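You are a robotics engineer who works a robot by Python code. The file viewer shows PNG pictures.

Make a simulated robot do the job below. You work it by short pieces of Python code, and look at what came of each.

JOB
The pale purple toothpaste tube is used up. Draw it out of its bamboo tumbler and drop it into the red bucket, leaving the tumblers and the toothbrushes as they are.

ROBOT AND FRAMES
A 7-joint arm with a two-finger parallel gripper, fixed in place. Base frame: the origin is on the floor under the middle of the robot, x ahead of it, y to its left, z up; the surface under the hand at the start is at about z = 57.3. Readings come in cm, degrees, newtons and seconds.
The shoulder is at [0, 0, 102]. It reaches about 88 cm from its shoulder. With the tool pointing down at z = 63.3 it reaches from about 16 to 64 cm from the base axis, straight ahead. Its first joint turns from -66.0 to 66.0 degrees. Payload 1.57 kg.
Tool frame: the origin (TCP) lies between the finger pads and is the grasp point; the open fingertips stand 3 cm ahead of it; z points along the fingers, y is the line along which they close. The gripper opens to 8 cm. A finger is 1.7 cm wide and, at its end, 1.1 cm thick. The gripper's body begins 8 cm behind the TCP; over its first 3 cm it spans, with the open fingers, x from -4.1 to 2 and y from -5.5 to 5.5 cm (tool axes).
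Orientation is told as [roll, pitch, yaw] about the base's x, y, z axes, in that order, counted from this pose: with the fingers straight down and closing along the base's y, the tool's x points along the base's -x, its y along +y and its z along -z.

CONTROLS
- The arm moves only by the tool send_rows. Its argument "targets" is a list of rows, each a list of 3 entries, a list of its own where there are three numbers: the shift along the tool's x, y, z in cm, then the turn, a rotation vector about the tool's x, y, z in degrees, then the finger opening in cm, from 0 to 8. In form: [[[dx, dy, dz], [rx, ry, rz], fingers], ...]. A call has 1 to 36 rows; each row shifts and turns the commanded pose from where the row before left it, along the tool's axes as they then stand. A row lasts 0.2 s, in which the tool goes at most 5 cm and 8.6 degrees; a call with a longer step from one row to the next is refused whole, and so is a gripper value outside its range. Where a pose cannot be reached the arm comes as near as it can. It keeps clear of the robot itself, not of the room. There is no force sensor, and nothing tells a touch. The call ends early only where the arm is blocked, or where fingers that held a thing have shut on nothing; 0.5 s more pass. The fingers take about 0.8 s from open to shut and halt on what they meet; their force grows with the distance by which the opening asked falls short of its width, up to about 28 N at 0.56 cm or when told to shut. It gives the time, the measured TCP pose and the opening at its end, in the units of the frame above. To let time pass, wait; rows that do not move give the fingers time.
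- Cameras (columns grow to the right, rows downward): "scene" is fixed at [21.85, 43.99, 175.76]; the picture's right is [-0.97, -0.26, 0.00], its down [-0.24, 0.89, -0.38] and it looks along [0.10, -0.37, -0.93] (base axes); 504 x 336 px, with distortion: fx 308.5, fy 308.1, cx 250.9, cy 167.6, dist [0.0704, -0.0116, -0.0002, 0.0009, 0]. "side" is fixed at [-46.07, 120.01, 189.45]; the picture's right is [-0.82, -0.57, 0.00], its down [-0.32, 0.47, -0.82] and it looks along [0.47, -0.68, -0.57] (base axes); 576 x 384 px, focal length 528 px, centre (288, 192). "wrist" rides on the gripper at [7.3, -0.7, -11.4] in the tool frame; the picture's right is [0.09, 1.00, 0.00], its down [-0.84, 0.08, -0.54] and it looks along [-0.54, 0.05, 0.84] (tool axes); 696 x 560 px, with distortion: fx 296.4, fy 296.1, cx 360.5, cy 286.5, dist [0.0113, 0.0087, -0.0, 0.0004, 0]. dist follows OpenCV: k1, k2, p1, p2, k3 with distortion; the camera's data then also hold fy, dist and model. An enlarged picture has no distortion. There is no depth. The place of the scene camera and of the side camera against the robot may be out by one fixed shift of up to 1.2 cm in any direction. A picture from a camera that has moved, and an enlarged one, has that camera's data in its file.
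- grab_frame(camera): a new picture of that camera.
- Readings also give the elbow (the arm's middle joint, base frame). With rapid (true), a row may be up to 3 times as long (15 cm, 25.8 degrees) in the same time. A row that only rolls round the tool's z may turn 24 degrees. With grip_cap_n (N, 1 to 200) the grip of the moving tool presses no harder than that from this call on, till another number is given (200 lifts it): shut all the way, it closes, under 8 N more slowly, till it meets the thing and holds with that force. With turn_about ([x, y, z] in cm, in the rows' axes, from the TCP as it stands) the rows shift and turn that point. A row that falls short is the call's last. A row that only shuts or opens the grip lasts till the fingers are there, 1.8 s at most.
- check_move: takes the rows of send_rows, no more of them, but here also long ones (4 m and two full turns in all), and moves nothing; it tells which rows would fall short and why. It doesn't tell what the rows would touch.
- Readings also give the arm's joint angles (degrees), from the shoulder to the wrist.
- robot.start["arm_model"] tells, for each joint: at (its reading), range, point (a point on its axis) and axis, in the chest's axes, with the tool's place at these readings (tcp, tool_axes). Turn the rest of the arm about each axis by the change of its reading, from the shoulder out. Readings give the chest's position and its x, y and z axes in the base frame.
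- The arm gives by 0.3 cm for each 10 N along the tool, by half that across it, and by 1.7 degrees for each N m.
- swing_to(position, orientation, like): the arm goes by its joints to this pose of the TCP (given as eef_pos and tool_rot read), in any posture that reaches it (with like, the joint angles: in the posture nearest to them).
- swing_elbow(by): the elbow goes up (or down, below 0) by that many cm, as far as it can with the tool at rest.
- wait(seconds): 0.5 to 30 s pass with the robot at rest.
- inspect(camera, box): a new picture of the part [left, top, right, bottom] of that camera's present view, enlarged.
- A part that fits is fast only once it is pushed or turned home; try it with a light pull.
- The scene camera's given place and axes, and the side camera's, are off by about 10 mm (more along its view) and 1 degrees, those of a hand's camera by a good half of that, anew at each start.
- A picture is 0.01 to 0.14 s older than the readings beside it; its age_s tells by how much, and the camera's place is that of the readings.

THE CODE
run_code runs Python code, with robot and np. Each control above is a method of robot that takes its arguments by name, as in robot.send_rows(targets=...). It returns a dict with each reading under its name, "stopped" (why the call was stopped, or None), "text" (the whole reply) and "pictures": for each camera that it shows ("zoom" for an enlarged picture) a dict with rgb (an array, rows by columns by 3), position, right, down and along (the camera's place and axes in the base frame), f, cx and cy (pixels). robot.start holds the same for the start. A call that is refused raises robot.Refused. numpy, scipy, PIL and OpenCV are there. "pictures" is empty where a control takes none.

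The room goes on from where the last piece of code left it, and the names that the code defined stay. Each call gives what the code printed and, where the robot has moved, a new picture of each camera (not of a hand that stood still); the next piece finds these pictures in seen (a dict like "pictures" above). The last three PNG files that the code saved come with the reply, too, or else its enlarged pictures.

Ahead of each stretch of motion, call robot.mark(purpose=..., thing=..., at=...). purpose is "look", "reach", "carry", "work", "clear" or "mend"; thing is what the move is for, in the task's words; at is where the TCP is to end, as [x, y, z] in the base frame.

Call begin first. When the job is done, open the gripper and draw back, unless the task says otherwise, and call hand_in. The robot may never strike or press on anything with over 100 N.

Request:
begin()

```text
The code runs in /workdir/runs/start0.
t: 0.0
eef_pos: [36.96, 11.57, 118.34]
tool_rot: [0.0, 0.0, 0.0]
width: 8.0
joint angles: [-17.4, 9.3, 3.1, 77.8, 0.0, 89.8, 17.4]
elbow: [9.12, 3.09, 137.62]
chest position: [-0.02, -0.05, 101.98]
chest axes: [[1.0, 0.0, 0.0], [0.0, 1.0, 0.0], [0.0, 0.0, 1.0]]
at 0 s; pictures: scene, wrist, side
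```

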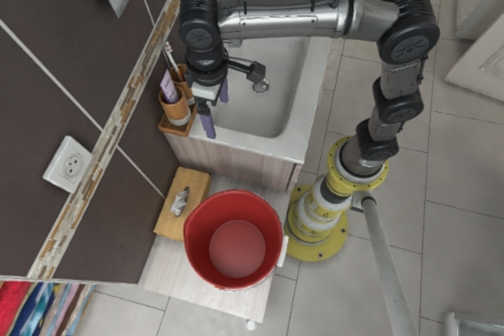

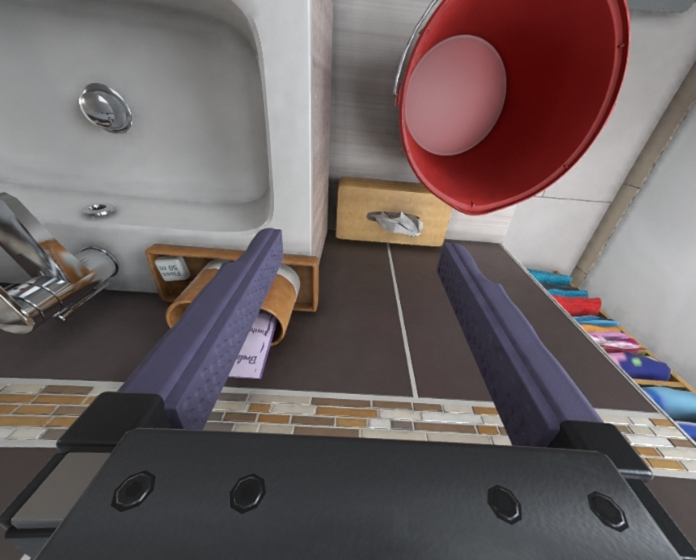

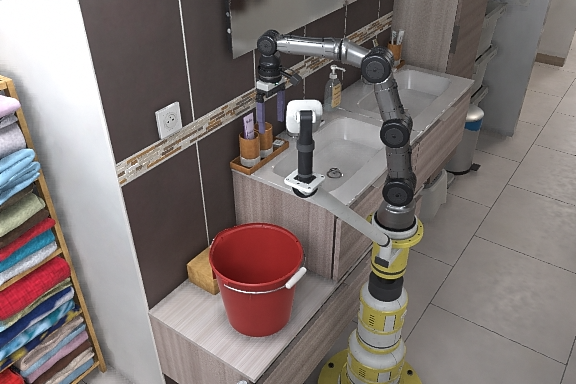

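```python
print(robot.start.keys())
print(robot.start['arm_model'])
for k,v in robot.start['pictures'].items():
    print(k,{a:b for a,b in v.items() if a!='rgb'})
z1=robot.inspect(camera='scene',box=[140,30,240,150])
z2=robot.inspect(camera='side',box=[215,90,315,190])
z3=robot.inspect(camera='wrist',box=[140,220,340,400])
print(z1['text'])
```

```text
dict_keys(['stopped', 'text', 't', 'eef_pos', 'tool_rot', 'width', 'joint angles', 'elbow', 'chest position', 'chest axes', 'pictures', 'arm_model'])
{'at': [-17.41, 9.32, 3.06, 77.84, 0.0, 89.77, 17.41], 'range': [[-64.0, 64.0], [-84.0, 118.0], [-26.0, 95.0], [2.0, 147.0], [-164.0, 164.0], [-115.0, 115.0], [-172.0, 172.0]], 'point': [[0.0, 0.0, -11.8], [0.0, 0.0, 0.0], [2.86, 0.9, 18.24], [9.31, 2.92, 35.67], [18.19, 5.7, 38.5], [37.03, 11.61, 38.42], [37.03, 11.61, 31.82]], 'axis': [[0.0, 0.0, -1.0], [-0.2992, 0.9542, 0.0], [-0.2992, 0.9542, 0.0], [-0.2992, 0.9542, 0.0], [0.9542, 0.2992, -0.0039], [-0.2992, 0.9542, 0.0], [0.0001, 0.0001, -1.0]], 'slides': [False, False, False, False, False, False, False], 'tcp': [37.03, 11.61, 16.32], 'tool_axes': [[-1.0, 0.0, -0.0001], [0.0, 1.0, 0.0001], [0.0001, 0.0001, -1.0]]}
scene {'position': array([ 21.85,  43.99, 175.76]), 'right': array([-0.9656, -0.2599,  0.    ]), 'down': array([-0.2406,  0.8938, -0.3784]), 'along': array([ 0.0983, -0.3654, -0.9256]), 'f': 308.5, 'cx': 250.9, 'cy': 167.6, 'fy': 308.1, 'dist': array([ 0.0704, -0.0116, -0.0002,  0.0009,  0.    ]), 'model': 'radial', 'age_s': 0.128}
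wrist {'position': array([ 29.83,  10.91, 129.69]), 'right': array([-0.0923,  0.9957,  0.0011]), 'down': array([0.8362, 0.077 , 0.5429]), 'along': array([ 0.5406,  0.051 , -0.8398]), 'f': 296.4, 'cx': 360.5, 'cy': 286.5, 'fy': 296.1, 'dist': array([ 0.0113,  0.0087, -0.    ,  0.0004,  0.    ]), 'model': 'radial', 'age_s': 0.029}
side {'position': array([-46.07, 120.01, 189.45]), 'right': array([-0.8229, -0.5682,  0.    ]), 'down': array([-0.3235,  0.4685, -0.8221]), 'along': array([ 0.4671, -0.6765, -0.5693]), 'f': 527.5, 'cx': 288.0, 'cy': 192.0, 'age_s': 0.098}
2.80 times; it has an f, cx and cy of its own
at 0 s; pictures: 002_zoom.png, 003_zoom.png, 004_zoom.png
```

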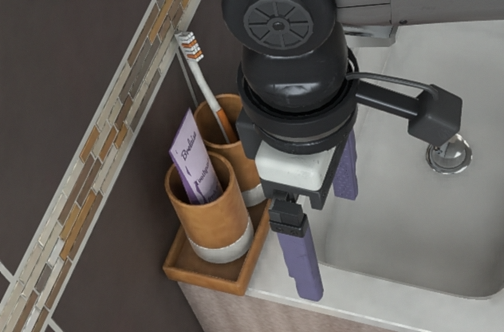

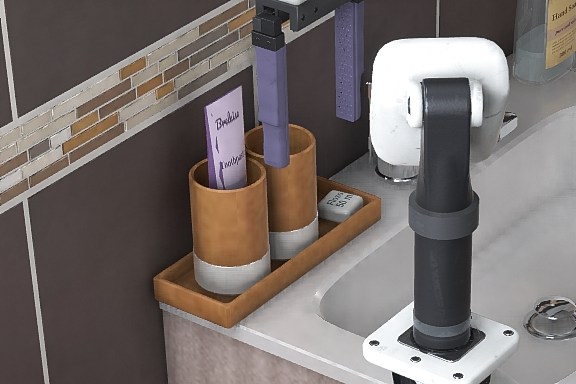

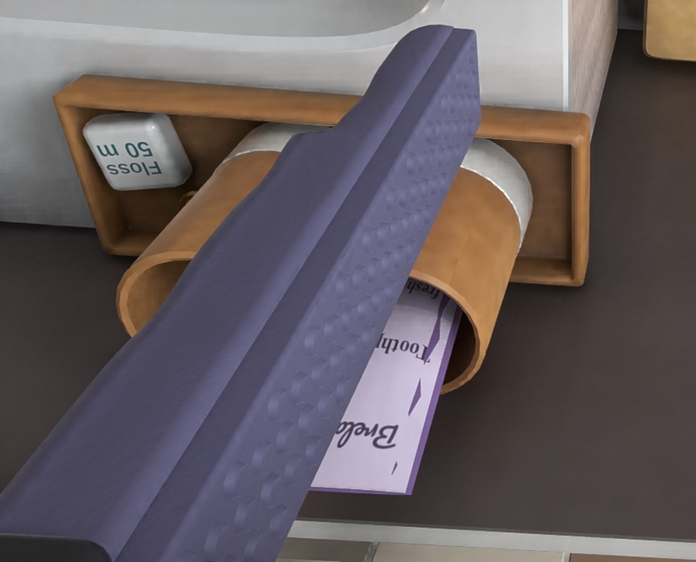

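```python
import cv2
from PIL import Image
from scipy.spatial.transform import Rotation as R
def ray(c,u,v):
    K=np.array([[c['f'],0,c['cx']],[0,c.get('fy',c['f']),c['cy']],[0,0,1.]])
    d=c.get('dist',None)
    if d is None: d=np.zeros(5)
    p=cv2.undistortPoints(np.array([[[u,v]]],float),K,np.array(d,float))[0,0]
    r=p[0]*np.array(c['right'])+p[1]*np.array(c['down'])+np.array(c['along'])
    return np.array(c['position'],float),r/np.linalg.norm(r)
def proj(c,P):
    P=np.atleast_2d(np.array(P,float))-np.array(c['position'])
    M=np.array([c['right'],c['down'],c['along']])
    Q=P@M.T
    K=np.array([[c['f'],0,c['cx']],[0,c.get('fy',c['f']),c['cy']],[0,0,1.]])
    d=c.get('dist',None)
    if d is None: d=np.zeros(5)
    return cv2.projectPoints(Q,np.zeros(3),np.zeros(3),K,np.array(d,float))[0][:,0]
def tri(*obs):
    A=np.zeros((3,3));b=np.zeros(3);rs=[]
    for c,u,v in obs:
        o,r=ray(c,u,v);M=np.eye(3)-np.outer(r,r);A+=M;b+=M@o;rs.append((o,M))
    P=np.linalg.solve(A,b)
    return P.round(2),[round(float(np.linalg.norm(M@(P-o))),2) for o,M in rs]
def onz(c,u,v,z):
    o,r=ray(c,u,v);return (o+r*(z-o[2])/r[2]).round(2)
S0=robot.start['pictures']
Z1=z1['pictures']['zoom'];Z2=z2['pictures']['zoom'];Z3=z3['pictures']['zoom']
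print({a:b for a,b in Z1.items() if a!='rgb'})
A=robot.inspect(camera='scene',box=[135,60,219,116])['pictures']['zoom']
B=robot.inspect(camera='side',box=[210,100,306,164])['pictures']['zoom']
C=robot.inspect(camera='scene',box=[135,25,219,81])['pictures']['zoom']
```

```text
{'position': array([ 21.85,  43.99, 175.76]), 'right': array([-0.9656, -0.2599,  0.    ]), 'down': array([-0.2406,  0.8938, -0.3784]), 'along': array([ 0.0983, -0.3654, -0.9256]), 'f': 863.9, 'cx': 421.0, 'cy': 380.6, 'age_s': 0.128}
at 0 s; pictures: 005_zoom.png, 006_zoom.png, 007_zoom.png
```

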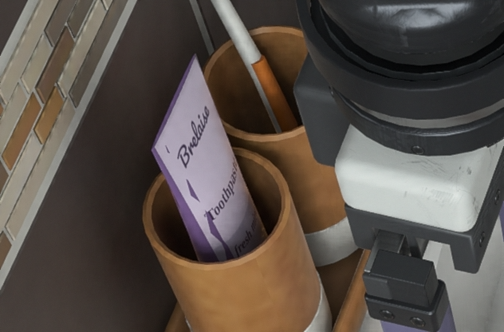

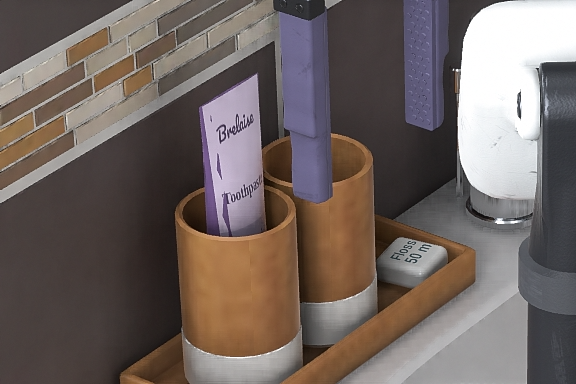

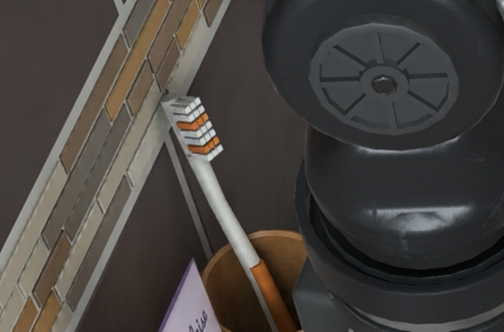

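```python
print('corner+ ',tri((A,152,149),(B,200,106)),tri((A,152,149),(B,200,106),(Z3,411,494)),tri((A,152,149),(Z3,411,494)),tri((B,200,106),(Z3,411,494)))
print('corner- ',tri((A,196,54),(B,257,73)))
# fingertips
T=np.array(robot.start['eef_pos'])
for s in (1,-1):
    P=T+[0,s*4.55,-3]
    print(s,proj(Z1,P),proj(B,P),proj(Z2,P),proj(S0['wrist'],P), proj(Z3,P))
print('tip+',tri((Z1,312,297),(B,314,200)),'tip-',tri((Z1,347,197),(B,425,126)))
print('tray corner front +y',tri((Z1,243,288),(Z2,228,309)),tri((Z1,243,288),(Z2,228,309),(Z3,589,115)))
print('tray corner back +y',tri((Z1,163,268),(Z2,153,278)),tri((Z1,163,268),(Z2,153,278),(Z3,584,286)))
print('tray corner front -y',tri((Z2,381,198),(Z3,55,97)))
D=robot.inspect(camera='scene',box=[150,175,330,295])['pictures']['zoom']
E=robot.inspect(camera='side',box=[160,210,355,340])['pictures']['zoom']
F=robot.inspect(camera='side',box=[200,20,380,140])['pictures']['zoom']
```

```text
corner+  (array([ 54.98,   2.1 , 111.76]), [1.66, 1.66]) (array([ 54.29,   2.83, 111.58]), [1.93, 1.71, 1.48]) (array([ 57.9 ,   1.57, 107.7 ]), [0.88, 0.88]) (array([ 50.38,   4.61, 113.71]), [0.51, 0.51])
corner-  (array([ 55.31,  -3.43, 111.31]), [1.6, 1.6])
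1 [[327.1022374  307.97018441]] [[273.49571283 246.34474403]] [[251.81504391 196.07715964]] [[443.3447392  260.33232918]] [[979.69620135 125.92084988]]
-1 [[360.31516593 212.29617974]] [[385.06879063 172.57477098]] [[323.22308274 148.86353783]] [[274.61889434 246.34323531]] [[453.50156708  82.2253289 ]]
tip+ (array([ 36.78,  15.44, 117.37]), [1.46, 1.46]) tip- (array([ 37.04,   5.82, 117.01]), [1.42, 1.42])
tray corner front +y (array([50.15,  5.91, 95.17]), [1.47, 1.47]) (array([48.94,  6.86, 95.94]), [2.01, 1.17, 1.24])
tray corner back +y (array([58.78,  5.97, 95.52]), [1.67, 1.67]) (array([57.86,  6.66, 95.84]), [2.06, 1.46, 1.13])
tray corner front -y (array([ 45.85, -12.1 ,  99.46]), [1.01, 1.01])
at 0 s; pictures: 008_zoom.png, 009_zoom.png, 010_zoom.png
```

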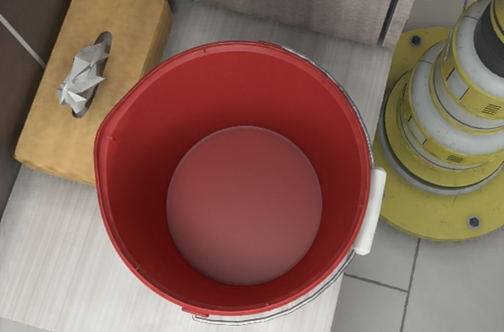

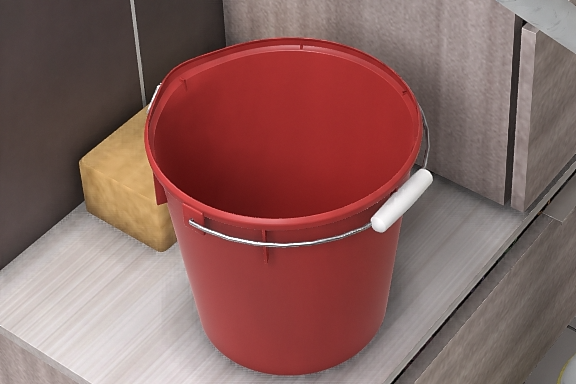

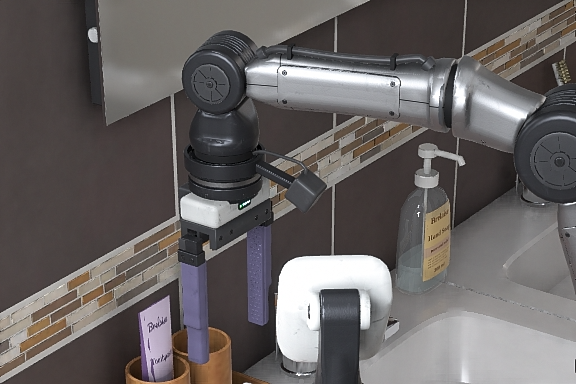

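```python
G=robot.inspect(camera='wrist',box=[320,150,480,280])['pictures']['zoom']
H=robot.inspect(camera='scene',box=[130,155,250,245])['pictures']['zoom']
I=robot.inspect(camera='side',box=[140,225,260,335])['pictures']['zoom']
```

```text
at 0 s; pictures: 011_zoom.png, 012_zoom.png, 013_zoom.png
```

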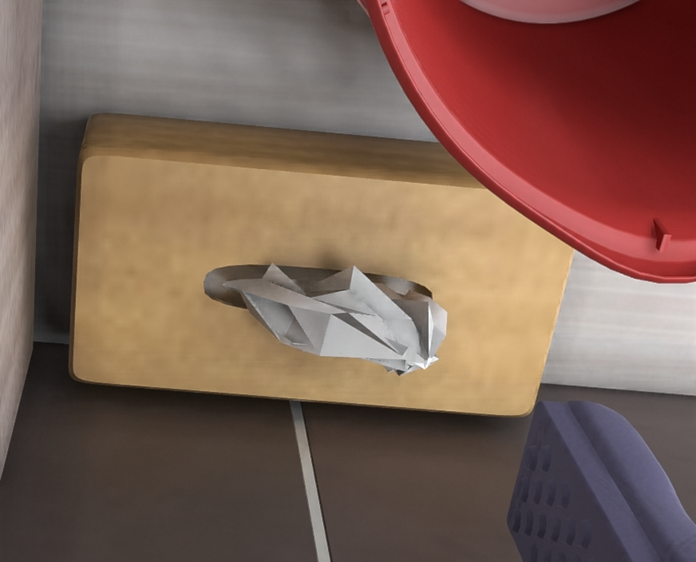

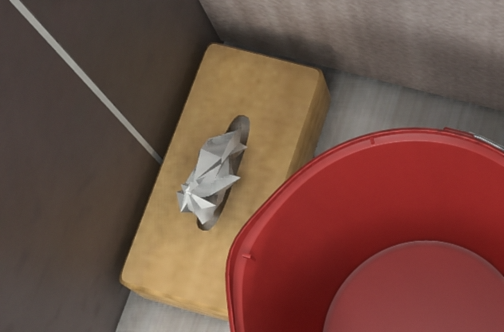

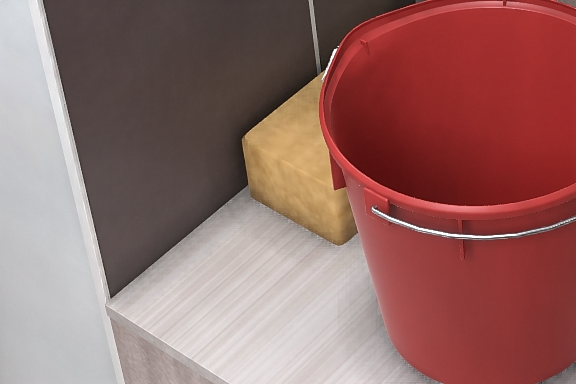

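```python
J=robot.inspect(camera='scene',box=[175,65,280,145])['pictures']['zoom']
K_=robot.inspect(camera='side',box=[310,40,450,220])['pictures']['zoom']
L=robot.inspect(camera='scene',box=[320,0,460,170])['pictures']['zoom']
```

```text
at 0 s; pictures: 014_zoom.png, 015_zoom.png, 016_zoom.png
```

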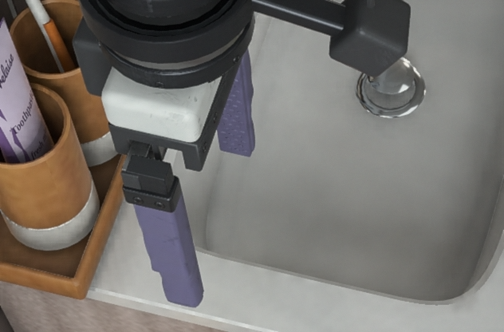

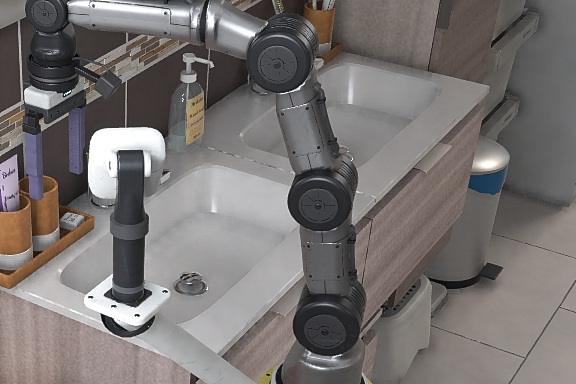

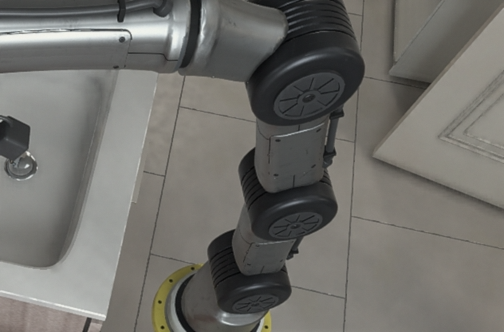

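```python
from scipy.optimize import least_squares
def kind(c):
    p=np.array(c['position'])
    if np.allclose(p,S0['scene']['position'],atol=.1): return 0
    if np.allclose(p,S0['side']['position'],atol=.1): return 1
    return 2
def corr(c,x):
    k=kind(c);d=x[6*k:6*k+6]
    M=np.array([c['right'],c['down'],c['along']]).T
    M2=M@R.from_rotvec(np.radians(d[3:])).as_matrix()
    c2=dict(c);c2['position']=np.array(c['position'])+M@d[:3]
    c2['right'],c2['down'],c2['along']=M2.T
    return c2
am=robot.start['arm_model'];ch=np.array([0,0,102.])
W0=S0['wrist']
free={'c+':[(A,152,149),(B,200,106),(Z3,411,494)],
'c-':[(A,196,54),(B,257,73)],
'tr_f+':[(Z1,243,288),(Z2,228,309),(Z3,589,115)],
'tr_b+':[(Z1,163,268),(Z2,153,278),(Z3,584,286)],
'tr_f-':[(Z2,381,198),(Z3,55,97)],
'box_b+':[(G,531,416),(H,121,281),(I,243,138)],
'box_b-':[(G,70,380),(H,211,44)],
'box_f-':[(G,83,155),(H,321,69)],
'tissue':[(G,421,362),(H,187,193)],
'drain':[(J,391,89),(K_,190,284),(W0,105,108)],
'rib':[(G,661,235),(H,247,257),(I,364,44)],
'bench':[(I,108,303),(S0['scene'],139,286)],
}
known=[(T+[0,5.1,-3],[(J,183,304),(B,310,201)]),(T+[0,-4,-3],[(J,236,154),(B,420,127),(Z3,479,70)]),(T+[0,4,-3],[(G,523,461)])]
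caps=[(5,[(C,385,83),(F,210,83)]),(3,[(L,309,96),(K_,277,64)]),(2,[(L,296,226),(K_,318,203)]),(1,[(L,255,304),(K_,324,331)])]
base_f=[308.5,527.5,296.4]
def solve(free,known,caps,verbose=True):
    names=list(free)
    def res(x):
        r=[]
        sig=np.array([1,1,1.5,1,1,1]*2+[.5,.5,.6,.6,.6,.6])
        r+=list(x[:18]/sig)
        def add(P,obs,s=0.6):
            for c,u,v in obs:
                r.extend((proj(corr(c,x),P)[0]-[u,v])*base_f[kind(c)]/c['f']/s)
        for i,n in enumerate(names): add(x[22+3*i:25+3*i],free[n])
        for P,obs in known: add(P,obs,1.0)
        for i,(j,obs) in enumerate(caps): add(ch+am['point'][j]+x[18+i]*np.array(am['axis'][j]),obs,1.0)
        return np.array(r)
    x0=np.concatenate([np.zeros(18),[4,5,5,5]]+[tri(*free[n])[0] for n in names])
    s=least_squares(res,x0,loss='soft_l1')
    cov=np.linalg.inv(s.jac.T@s.jac);sd=np.sqrt(np.diag(cov))
    if verbose:
        print(s.x[:18].reshape(3,6).round(2),s.x[18:22].round(2),'cost',s.cost)
        for i,n in enumerate(names): print(n,s.x[22+3*i:25+3*i].round(2),sd[22+3*i:25+3*i].round(2))
        print(res(s.x)[18:].round(1))
    return s.x,{n:s.x[22+3*i:25+3*i] for i,n in enumerate(names)}
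X,PTS=solve(free,known,caps)
```

```text
[[ 0.71  0.5   3.26 -0.36  0.05 -0.04]
 [ 0.08  0.65 -0.11 -0.72 -0.73 -0.38]
 [-0.14  0.12  0.9   0.08  0.03  0.08]] [3.17 3.68 4.13 4.55] cost 13.75121728463668
c+ [ 55.18   3.08 108.91] [0.29 0.17 0.27]
c- [ 55.31  -2.15 108.74] [0.42 0.49 0.54]
tr_f+ [50.02  6.76 92.14] [0.48 0.2  0.49]
tr_b+ [59.36  6.64 92.12] [0.33 0.23 0.39]
tr_f- [ 50.95 -16.6   92.14] [0.55 0.68 0.79]
box_b+ [58.43 32.89 64.96] [0.4  0.36 0.51]
box_b- [58.89  7.75 64.36] [0.63 0.4  1.31]
box_f- [46.71  7.87 65.47] [0.41 0.37 1.15]
tissue [53.12 24.61 72.11] [0.38 0.31 0.7 ]
drain [ 35.58 -24.33  80.  ] [0.31 0.61 0.7 ]
rib [43.42 30.05 82.15] [0.25 0.25 0.35]
bench [59.19 50.82 57.12] [0.55 0.44 0.7 ]
[ 0.3  0.4 -0.2  0.2 -0.2  0.2 -0.1  0.   0.1 -0.   1.8  1.2  2.2  0.6
 -0.1  3.  -0.   0.4 -0.2 -0.4 -0.1 -0.1 -0.8 -0.  -0.1 -0.2 -0.1 -0.8
 -0.2 -0.  -0.7 -0.4  0.2 -0.5 -0.7 -0.6  0.  -0.  -0.  -0.   0.  -0.
 -0.  -0.   0.3 -0.9 -0.   0.   0.2 -0.   0.1  0.3  0.6 -0.3  0.   0.3
  0.9  0.1 -0.8  0.2 -0.  -0.2 -0.5 -0.7  0.1 -0.2 -0.1 -0.6  0.3  0.4
 -0.2 -1.  -0.2  0.  -0.  -0.1 -0.   0.1  0.2 -0.1 -0.3 -0.3 -0.1  1.1
  0.1 -0.1  0.1  0.1]
at 0 s; pictures: none, as the robot has not moved
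```

```python
cc=lambda c:corr(c,X)
def circ(obs,x0):
    def res(p):
        return [np.linalg.norm((lambda o,r:o+r*(p[2]-o[2])/r[2])(*ray(cc(c),u,v))[:2]-p[:2])-p[3] for c,u,v in obs]
    s=least_squares(res,x0);return s.x.round(2),np.round(s.fun,2)
print('t1',circ([(A,143,215),(A,160,252),(A,215,271),(A,270,250),(A,290,205),(A,270,165),(A,240,149),(B,175,213),(B,236,241),(B,296,209),(B,200,234),(B,275,232),(B,200,188),(Z3,482,345),(Z3,450,287),(Z3,460,388),(Z3,420,274)],[54,0,102,3.7]))
print('t2',circ([(A,204,70),(A,235,37),(A,280,27),(A,260,141),(A,225,128),(B,373,160),(B,345,137),(B,345,183),(B,275,181),(B,275,141),(Z3,116,300),(Z3,150,255),(Z3,130,335)],[54,-7,102,3.7]))
print('bucket',circ([(D,240,41),(D,330,80),(D,372,175),(D,330,280),(D,240,315),(D,150,285),(D,105,220),(D,170,58),(E,290,38),(E,380,65),(E,422,130),(E,370,205),(E,280,227),(E,190,200),(W0,400,100),(W0,412,160),(W0,560,175),(W0,620,85)],[32,30,84,13]))
print('bucket floor',circ([(D,244,125),(D,322,205),(D,244,285),(D,166,205),(W0,465,35),(W0,506,85),(W0,450,155),(W0,406,110)],[32,30,58,9]))
for z in (108,109,110,111,112):
    P=onz(cc(C),176,98,z);print('brush top',P,proj(cc(B),P),proj(cc(Z3),P))
for z in (101,102,103,104):
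    P=onz(cc(C),255,266,z);print('brush mid',P,proj(cc(B),P),proj(cc(Z3),P))
# tube features
print('B of Brelaise',tri((cc(A),186,157),(cc(B),222,134),(cc(Z3),384,436)))
print('T',tri((cc(A),210,216),(cc(B),226,198),(cc(Z3),426,350)))
print('crease',tri((cc(A),192,188),(cc(B),219,166),(cc(Z3),414,404)))
# wall: grout line crossing mosaic
print('wall',tri((cc(S0['scene']),117,147),(cc(S0['side']),196,142),(cc(W0),415,397)))
M_=robot.inspect(camera='side',box=[205,0,355,100])['pictures']['zoom']
N_=robot.inspect(camera='scene',box=[80,0,200,80])['pictures']['zoom']
O_=robot.inspect(camera='wrist',box=[200,290,316,390])['pictures']['zoom']
```

```text
t1 (array([ 55.2 ,   0.52, 101.31,   3.36]), array([ 0.03,  0.02,  0.06,  0.12, -0.02, -0.11, -0.01,  0.  ,  0.11,
        0.08, -0.15,  0.07,  0.01, -0.14, -0.04,  0.09, -0.13]))
t2 (array([ 55.2 ,  -6.81, 101.27,   3.32]), array([ 0.05,  0.03, -0.02,  0.03, -0.06,  0.07, -0.04, -0.01, -0.03,
        0.03, -0.03,  0.01, -0.05]))
bucket (array([29.6 , 30.  , 83.09, 13.87]), array([ 0.08, -0.17,  0.03,  0.29, -0.04, -0.04,  0.16,  0.27,  0.33,
       -0.33, -0.1 ,  0.19,  0.14, -0.33,  0.05, -0.31, -0.08, -0.16]))
bucket floor (array([29.85, 30.03, 58.08, 10.02]), array([ 0.12,  0.1 ,  0.07,  0.07, -0.01, -0.16,  0.01, -0.2 ]))
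brush top [ 59.63 -10.79 108.  ] [[292.50958534   9.62746814]] [[ 26.60631131 535.13195462]]
brush top [ 59.04  -9.96 109.  ] [[291.11429464   1.55030734]] [[ 27.9303442  550.14312607]]
brush top [ 58.44  -9.12 110.  ] [[289.72715599  -6.54641513]] [[ 29.57508809 566.0929704 ]]
brush top [ 57.85  -8.29 111.  ] [[288.28810933 -14.87739667]] [[ 31.1160102  583.45906549]]
brush top [ 57.26  -7.46 112.  ] [[286.82633303 -23.33996545]] [[ 32.78058208 602.21868562]]
brush mid [ 56.46  -7.98 101.  ] [[309.72518853 150.30442492]] [[186.22250395 338.9342655 ]]
brush mid [ 55.97  -7.26 102.  ] [[308.26677392 142.13178724]] [[190.03405445 347.72368323]]
brush mid [ 55.48  -6.55 103.  ] [[306.89429645 133.77657011]] [[193.80658448 357.03958588]]
brush mid [ 54.99  -5.84 104.  ] [[305.50236438 125.30291941]] [[197.82044575 366.95143298]]
B of Brelaise (array([ 54.86,   1.66, 106.75]), [0.04, 0.02, 0.05])
T (array([ 54.51,   2.03, 102.96]), [0.05, 0.04, 0.09])
crease (array([ 54.85,   2.16, 105.1 ]), [0.05, 0.12, 0.13])
wall (array([ 60.19,  20.31, 106.17]), [0.2, 0.11, 0.13])
at 0 s; pictures: 017_zoom.png, 018_zoom.png, 019_zoom.png
```

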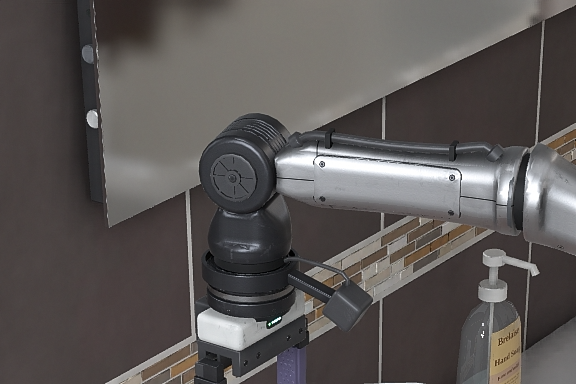

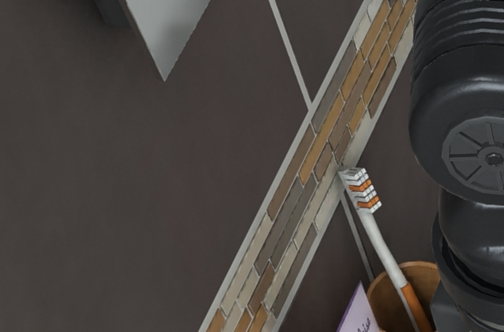

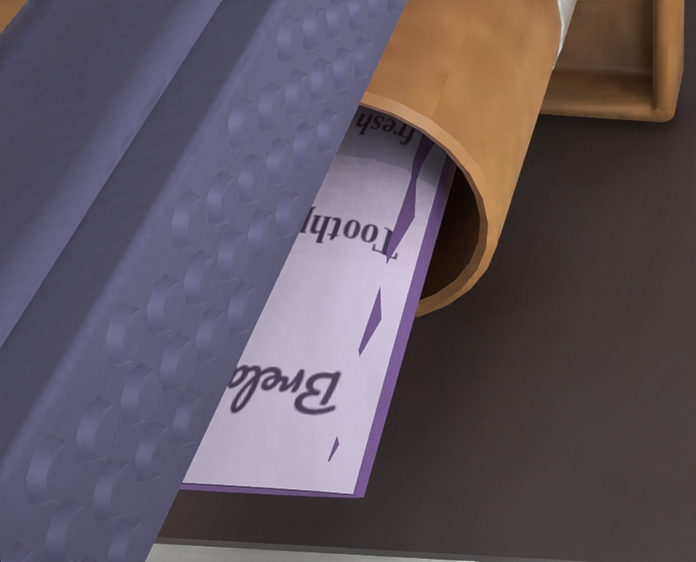

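```python
print('mirror',tri((cc(M_),108,226),(cc(N_),165,80)))
print('pole base',tri((cc(S0['scene']),368,203),(cc(S0['side']),386,243)))
# pole: plane from scene, rays from side
o,r1=ray(cc(S0['scene']),369,205);_,r2=ray(cc(S0['scene']),405,335);n=np.cross(r1,r2)
for uv in [(360,222),(330,201),(305,188)]:
    o2,r=ray(cc(S0['side']),*uv);print('pole',(o2+r*((o-o2)@n)/(r@n)).round(1))
R0=np.diag([-1.,1,-1])
def Rt(rpy): return R.from_euler('xyz',rpy,degrees=True).as_matrix()@R0
def rows_from(poses,p0,M0):
    rows=[];p=np.array(p0,float);M=M0
    for q,N,w in poses:
        rows.append([(M.T@(q-p)).round(4).tolist(),np.degrees(R.from_matrix(M.T@N).as_rotvec()).round(4).tolist(),float(w)])
        p=np.array(q,float);M=N
    return rows
def bez(P,t):
    P=[np.array(p,float) for p in P]
    while len(P)>1: P=[a*(1-t)+b*t for a,b in zip(P,P[1:])]
    return P[0]
sm=lambda t:t*t*(3-2*t)
PITCH=-40
Mg=Rt([0,PITCH,0]);Gp=np.array([55.2,0.5,106.0]);pre=Gp-8*Mg[:,2]
print(pre,Mg)
n=11
poses=[(bez([T,T+[4,-6,0],pre-4*Mg[:,2],pre],sm(i/n)),Rt([0,PITCH*sm(i/n),0]),8 if i<3 else 7.2) for i in range(1,n+1)]
rows1=rows_from(poses,T,Rt([0,0,0]))
print([(round(np.linalg.norm(r[0]),1),round(np.linalg.norm(r[1]),1)) for r in rows1])
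test=rows_from(poses+[(Gp,Mg,7.2),(Gp+[0,0,13],Mg,5),(np.array([42,18,119.]),Rt([0,-35,20]),5),(np.array([32,32,103.]),Rt([0,-20,45]),5),(np.array([32,32,78.]),Rt([0,-10,45]),5)],T,Rt([0,0,0]))
print(robot.check_move(targets=test)['text'])
```

```text
mirror (array([ 57.1 ,   3.93, 128.78]), [0.04, 0.04])
pole base (array([-3.4 , 13.1 , 91.38]), [0.21, 0.21])
pole [ -1.6  26.9 107.2]
pole [ -0.6  40.5 121.4]
pole [ -0.4  50.1 130.3]
[ 50.05769912   0.5        112.12835554] [[-0.76604444  0.          0.64278761]
 [ 0.          1.          0.        ]
 [-0.64278761  0.         -0.76604444]]
[(np.float64(0.5), np.float64(0.9)), (np.float64(1.4), np.float64(2.6)), (np.float64(2.1), np.float64(3.8)), (np.float64(2.6), np.float64(4.7)), (np.float64(2.8), np.float64(5.3)), (np.float64(2.8), np.float64(5.4)), (np.float64(2.4), np.float64(5.3)), (np.float64(1.9), np.float64(4.7)), (np.float64(1.4), np.float64(3.8)), (np.float64(0.8), np.float64(2.6)), (np.float64(0.3), np.float64(0.9))]
every row is in reach
at 0 s; pictures: scene, wrist, side
```

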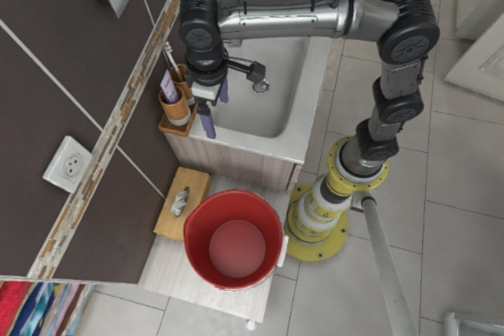

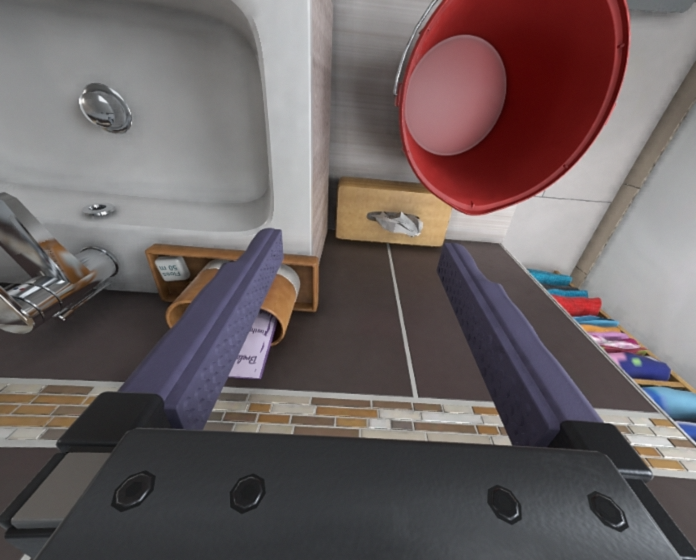

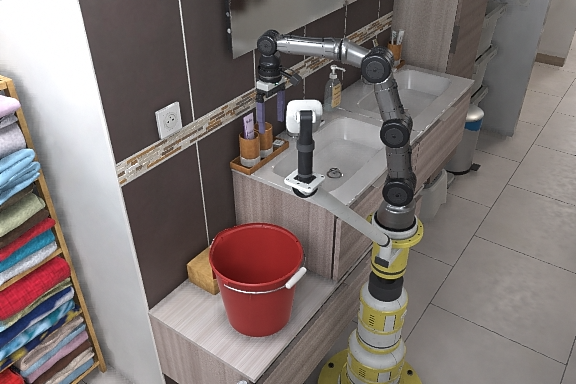

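```python
robot.mark(purpose='reach',thing='pale purple toothpaste tube',at=Gp.tolist())
r=robot.send_rows(targets=rows1)
print(r['text'])
cur_p,cur_M=poses[-1][0],poses[-1][1]
```

```text
t: 2.5
eef_pos: [50.19, 0.7, 112.04]
tool_rot: [-0.1, -40.1, 0.2]
width: 7.21
joint angles: [-0.9, 0.1, 16.3, 96.0, -1.2, 27.6, 1.6]
elbow: [8.06, 0.16, 137.22]
joints allow a turn about the tool's z of: [170.0, -170.0]
chest position: [-0.02, -0.05, 101.98]
chest axes: [[1.0, 0.0, 0.0], [0.0, 1.0, 0.0], [0.0, 0.0, 1.0]]
at 3 s; pictures: scene, wrist, side
```

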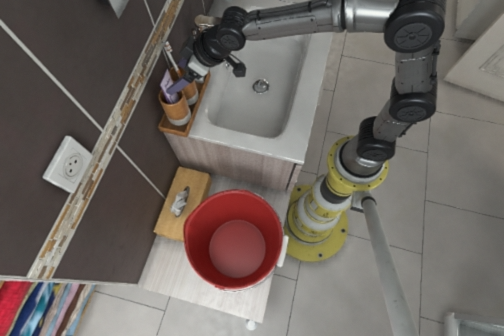

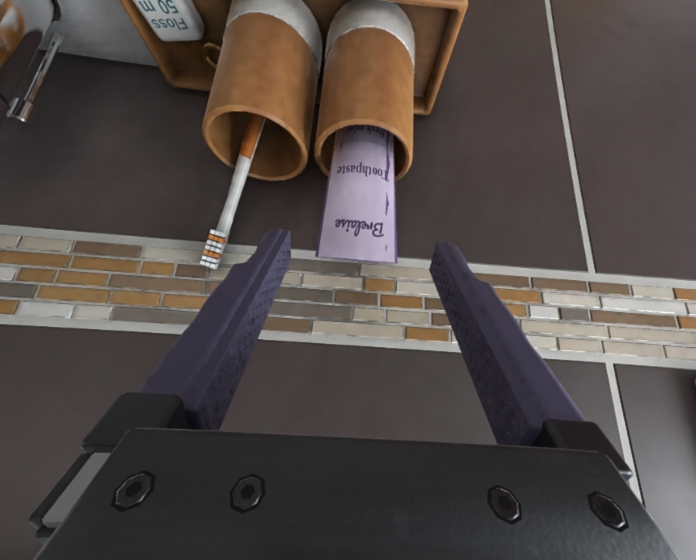

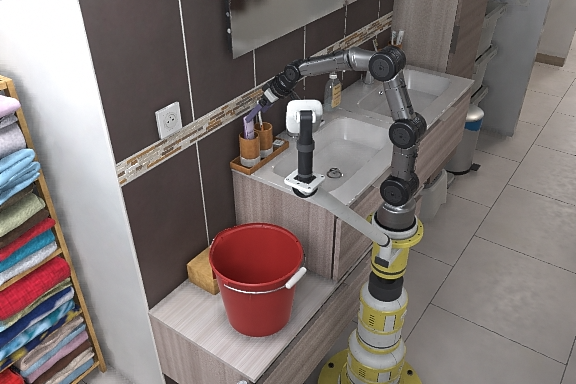

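```python
W1=seen['wrist'];S1=seen
P1=robot.inspect(camera='wrist',box=[260,110,460,290])['pictures']['zoom']
print(proj(cc(P1),[PTS['c+'],PTS['c-']]),proj(cc(W1),[PTS['c+'],PTS['c-']]))
p=np.array(r['eef_pos']);M=Rt(r['tool_rot'])
print(proj(cc(P1),[p+M@[.85,s*3.6,3] for s in (1,-1)]))
print(tri((cc(W1),397,263),(cc(A),152,149),(cc(B),200,106),(cc(Z3),411,494)),tri((cc(W1),316,257),(cc(A),196,54),(cc(B),257,73)))
print('brush',tri((cc(W1),208,268),(cc(C),176,98)))
A1=robot.inspect(camera='scene',box=[135,55,237,123])['pictures']['zoom']
B1=robot.inspect(camera='side',box=[210,90,318,162])['pictures']['zoom']
```

```text
[[479.63964992 472.49775219]
 [217.05386965 445.27682546]] [[402.00564349 261.47117276]
 [318.20779944 252.7973404 ]]
[[601.83601599 409.17420342]
 [150.96036079 370.14380546]]
(array([ 55.3 ,   2.94, 108.86]), [0.17, 0.06, 0.04, 0.13]) (array([ 55.31,  -2.16, 108.87]), [0.19, 0.08, 0.11])
brush (array([ 59.06, -10.15, 108.99]), [0.14, 0.14])
at 3 s; pictures: 024_zoom.png, 025_zoom.png, 026_zoom.png
```

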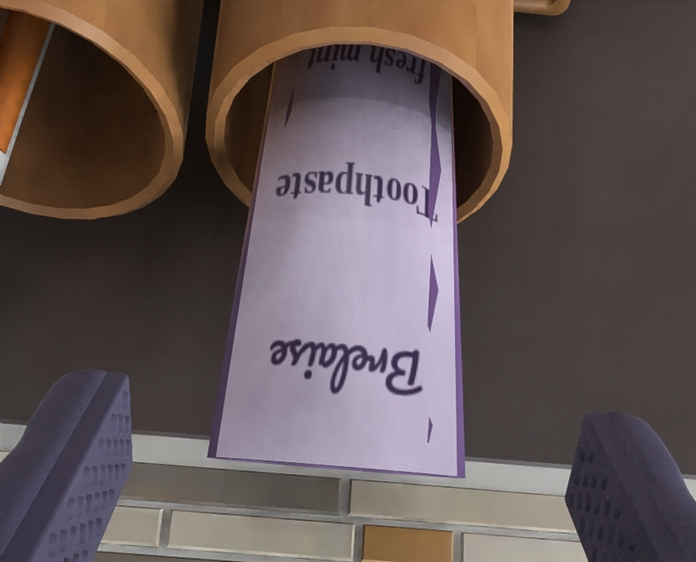

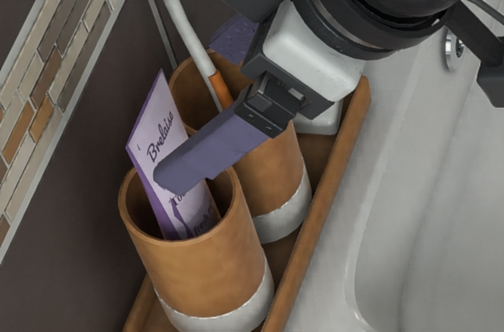

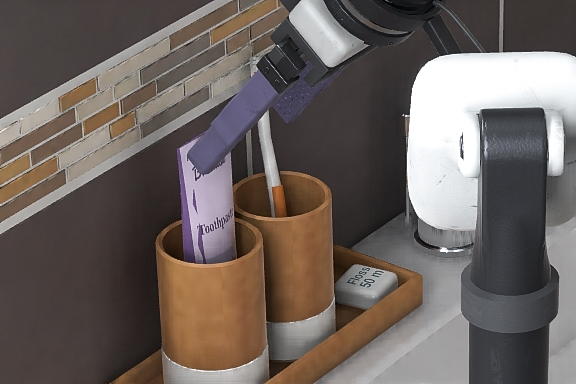

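```python
Gp=np.array([55.2,0.42,106.0])
n=7
poses=[(cur_p+(Gp-cur_p)*sm(i/n),Mg,7.2) for i in range(1,n+1)]+[(Gp,Mg,0)]
robot.mark(purpose='reach',thing='pale purple toothpaste tube',at=Gp.tolist())
r=robot.send_rows(targets=rows_from(poses,cur_p,cur_M),grip_cap_n=14)
cur_p,cur_M=Gp,Mg
print(r['text'])
A2=robot.inspect(camera='scene',box=[135,55,237,123])['pictures']['zoom']
B2=robot.inspect(camera='side',box=[210,90,318,162])['pictures']['zoom']
```

```text
t: 5.9
eef_pos: [55.19, 0.45, 106.05]
tool_rot: [-0.1, -40.0, 0.1]
width: 4.88
joint angles: [-0.6, 9.5, 19.4, 91.2, -1.0, 20.0, 1.3]
elbow: [14.58, 0.12, 135.02]
joints allow a turn about the tool's z of: [170.0, -170.0]
chest position: [-0.02, -0.05, 101.98]
chest axes: [[1.0, 0.0, 0.0], [0.0, 1.0, 0.0], [0.0, 0.0, 1.0]]
at 6 s; pictures: scene, wrist, side, 028_zoom.png, 029_zoom.png
```

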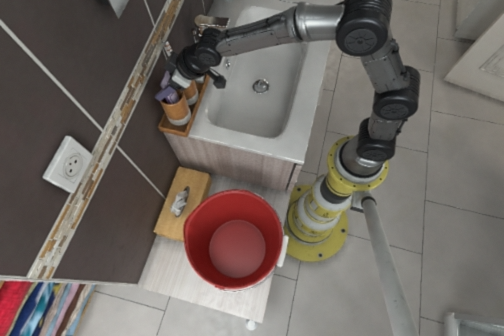

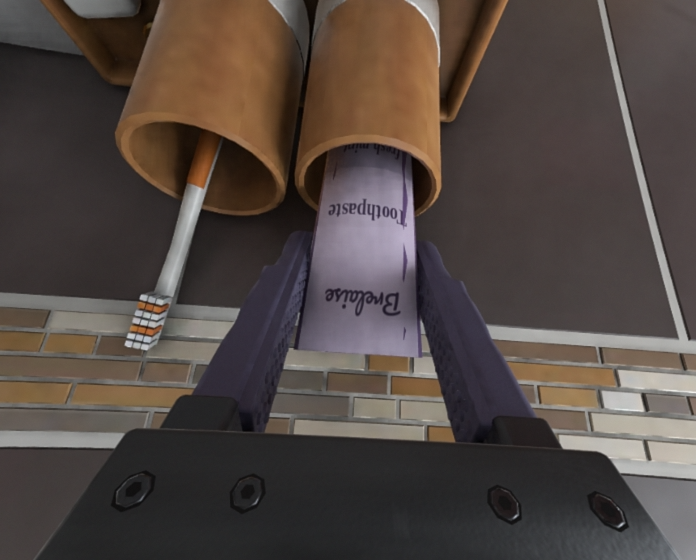

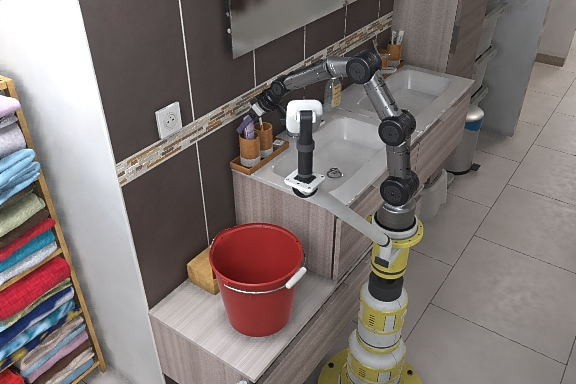

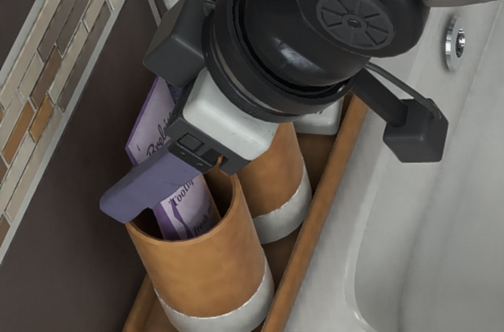

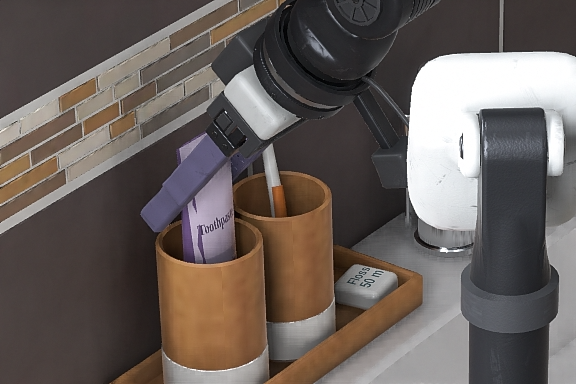

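```python
W2=seen['wrist']
Up=Gp+[0,0,13.5]
n=10
poses=[(cur_p+(Up-cur_p)*sm(i/n),Mg,0) for i in range(1,n+1)]
robot.mark(purpose='carry',thing='pale purple toothpaste tube',at=Up.tolist())
r=robot.send_rows(targets=rows_from(poses,cur_p,cur_M))
cur_p,cur_M=Up,Mg
print(r['text'])
A3=robot.inspect(camera='scene',box=[115,35,250,135])['pictures']['zoom']
B3=robot.inspect(camera='side',box=[190,70,340,175])['pictures']['zoom']
```

```text
t: 8.3
eef_pos: [55.11, 0.42, 119.6]
tool_rot: [-0.1, -40.0, 0.1]
width: 4.88
joint angles: [-0.6, 10.0, 8.5, 77.6, -0.5, 43.9, 0.7]
elbow: [11.88, 0.11, 136.88]
joints allow a turn about the tool's z of: [170.0, -170.0]
chest position: [-0.02, -0.05, 101.98]
chest axes: [[1.0, 0.0, 0.0], [0.0, 1.0, 0.0], [0.0, 0.0, 1.0]]
at 8 s; pictures: scene, wrist, side, 032_zoom.png, 033_zoom.png
```

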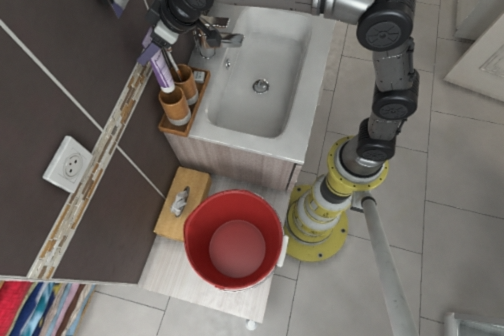

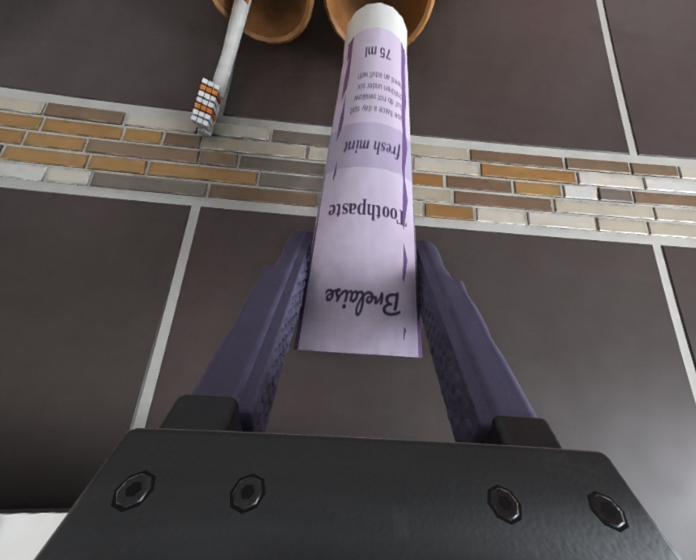

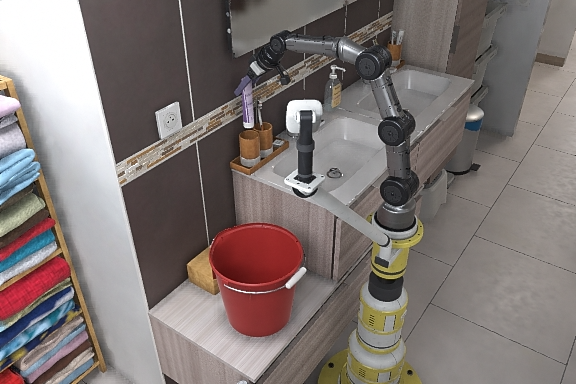

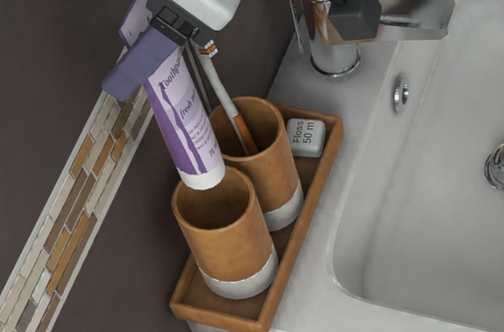

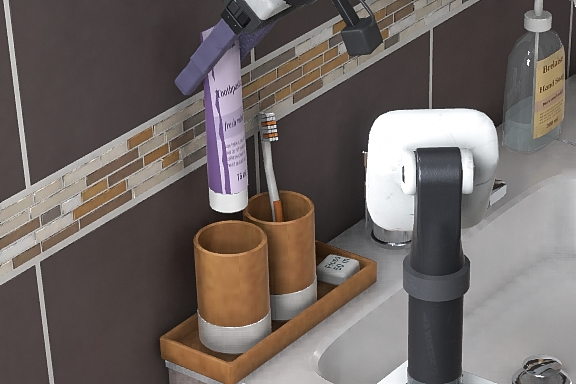

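```python
cap,_=tri((cc(A3),204,176),(cc(B3),229,203));print(cap,_)
cap_t=Mg.T@(cap-Up)
End=np.array([32.2,32.5,76.5])
ctrl=[Up,np.array([45,8,122.]),np.array([32,32.5,122.]),End+[0,0,25],End]
ts=np.linspace(0,1,400);pts=np.array([bez(ctrl,t) for t in ts]);s=np.r_[0,np.cumsum(np.linalg.norm(np.diff(pts,axis=0),axis=1))]
n=26;poses=[]
for i in range(1,n+1):
    f=sm(i/n);t=np.interp(f*s[-1],s,ts);p=bez(ctrl,t)
    yaw=np.degrees(np.arctan2(p[1],p[0]))-np.degrees(np.arctan2(Up[1],Up[0]))
    N=Rt([0,-40+28*sm(min(1,f/0.8)),yaw]);poses.append((p,N,0))
    b=p+N@cap_t;cam=p+N@[11,-.7,-11]
    print(p.round(1),round(yaw),'cap',b.round(1),'r',np.linalg.norm(b[:2]-[29.7,30]).round(1),'cam z,r',cam[2].round(1),np.linalg.norm(cam[:2]-[29.7,30]).round(1))
rows3=rows_from(poses,cur_p,cur_M)
print(max(np.linalg.norm(r[0]) for r in rows3),max(np.linalg.norm(r[1]) for r in rows3))
print(robot.check_move(targets=rows3)['text'])
```

```text
[ 54.65   1.16 105.39] [0.07, 0.07]
[ 55.    0.6 119.6] 0 cap [ 54.4   1.3 105.4] r 37.8 cam z,r 120.9 31.7
[ 54.3   1.2 119.7] 1 cap [ 53.7   1.9 105.6] r 37.0 cam z,r 121.1 31.1
[ 53.2   2.1 119.9] 2 cap [ 52.6   2.8 105.8] r 35.5 cam z,r 121.3 30.2
[ 51.8   3.4 120.2] 3 cap [ 51.1   4.1 106.1] r 33.6 cam z,r 121.7 29.0
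[ 50.2   5.2 120.4] 5 cap [ 49.3   5.8 106.3] r 31.2 cam z,r 122.0 27.5
[ 48.5   7.3 120.4] 8 cap [ 47.3   7.8 106.4] r 28.3 cam z,r 122.4 25.9
[ 46.5   9.7 120.4] 11 cap [ 45.   10.1 106.3] r 25.1 cam z,r 122.7 24.1
[ 44.5  12.4 120. ] 15 cap [ 42.5  12.6 106. ] r 21.6 cam z,r 122.8 22.3
[ 42.5  15.3 119.3] 19 cap [ 40.   15.2 105.4] r 18.0 cam z,r 122.7 20.4
[ 40.5  18.4 118.1] 24 cap [ 37.4  17.8 104.4] r 14.4 cam z,r 122.3 18.5
[ 38.6  21.4 116.4] 29 cap [ 34.9  20.2 102.8] r 11.1 cam z,r 121.3 16.7
[ 36.9  24.2 114. ] 33 cap [ 32.7  22.4 100.6] r 8.2 cam z,r 119.7 15.0
[ 35.4  26.7 111. ] 37 cap [30.8 24.2 97.9] r 5.9 cam z,r 117.4 13.4
[ 34.3  28.6 107.6] 39 cap [29.4 25.5 94.7] r 4.5 cam z,r 114.6 12.2
[ 33.5  30.  103.8] 41 cap [28.3 26.4 91.2] r 3.8 cam z,r 111.4 11.2
[ 33.  31. 100.] 43 cap [27.6 27.  87.6] r 3.7 cam z,r 108.0 10.5
[32.6 31.7 96.3] 44 cap [27.1 27.4 84. ] r 3.7 cam z,r 104.6 10.0
[32.4 32.1 92.7] 44 cap [26.8 27.6 80.5] r 3.7 cam z,r 101.1 9.7
[32.3 32.3 89.3] 45 cap [26.7 27.8 77.1] r 3.7 cam z,r 97.8 9.6
[32.2 32.4 86.2] 45 cap [26.7 27.9 74. ] r 3.7 cam z,r 94.7 9.6
[32.2 32.5 83.4] 45 cap [26.6 28.  71.2] r 3.7 cam z,r 91.9 9.6
[32.2 32.5 81.1] 45 cap [26.6 28.  68.9] r 3.7 cam z,r 89.5 9.5
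[32.2 32.5 79.1] 45 cap [26.6 28.  66.9] r 3.7 cam z,r 87.6 9.5
[32.2 32.5 77.7] 45 cap [26.6 28.  65.5] r 3.7 cam z,r 86.2 9.5
[32.2 32.5 76.8] 45 cap [26.6 28.  64.6] r 3.7 cam z,r 85.3 9.5
[32.2 32.5 76.5] 45 cap [26.6 28.  64.3] r 3.7 cam z,r 85.0 9.5
4.120316111659395 5.429966062509046
every row is in reach
at 8 s; pictures: scene, wrist, side
```

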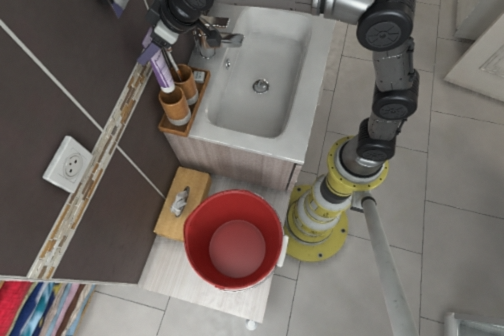

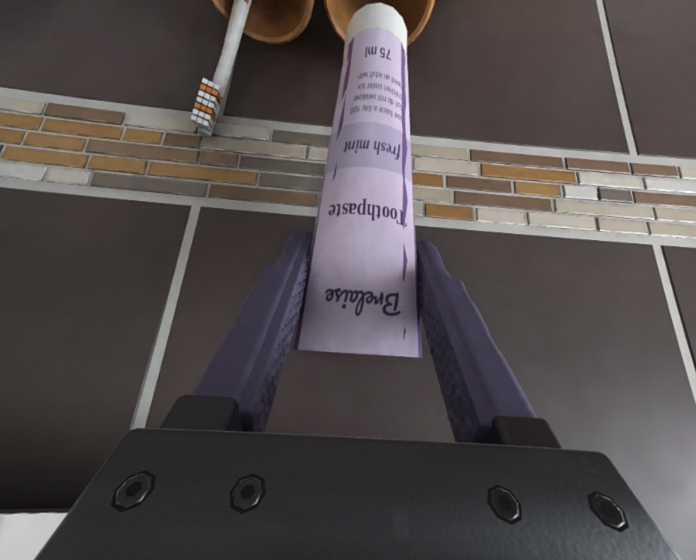

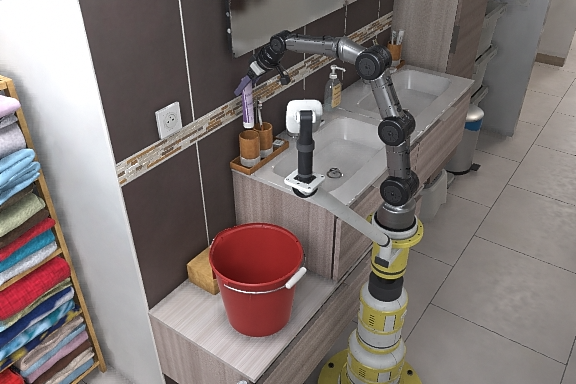

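```python
robot.mark(purpose='carry',thing='pale purple toothpaste tube',at=End.tolist())
r=robot.send_rows(targets=rows3)
cur_p,cur_M=poses[-1][0],poses[-1][1]
print(r['text'])
```

```text
t: 13.9
eef_pos: [32.38, 32.54, 76.52]
tool_rot: [0.0, -12.1, 44.9]
width: 4.88
joint angles: [-45.2, 28.8, 36.0, 91.2, -0.2, 12.0, 0.7]
elbow: [19.08, 18.76, 123.56]
joints allow a turn about the tool's z of: [170.0, -170.0]
chest position: [-0.02, -0.05, 101.98]
chest axes: [[1.0, 0.0, 0.0], [0.0, 1.0, 0.0], [0.0, 0.0, 1.0]]
at 14 s; pictures: scene, wrist, side
```

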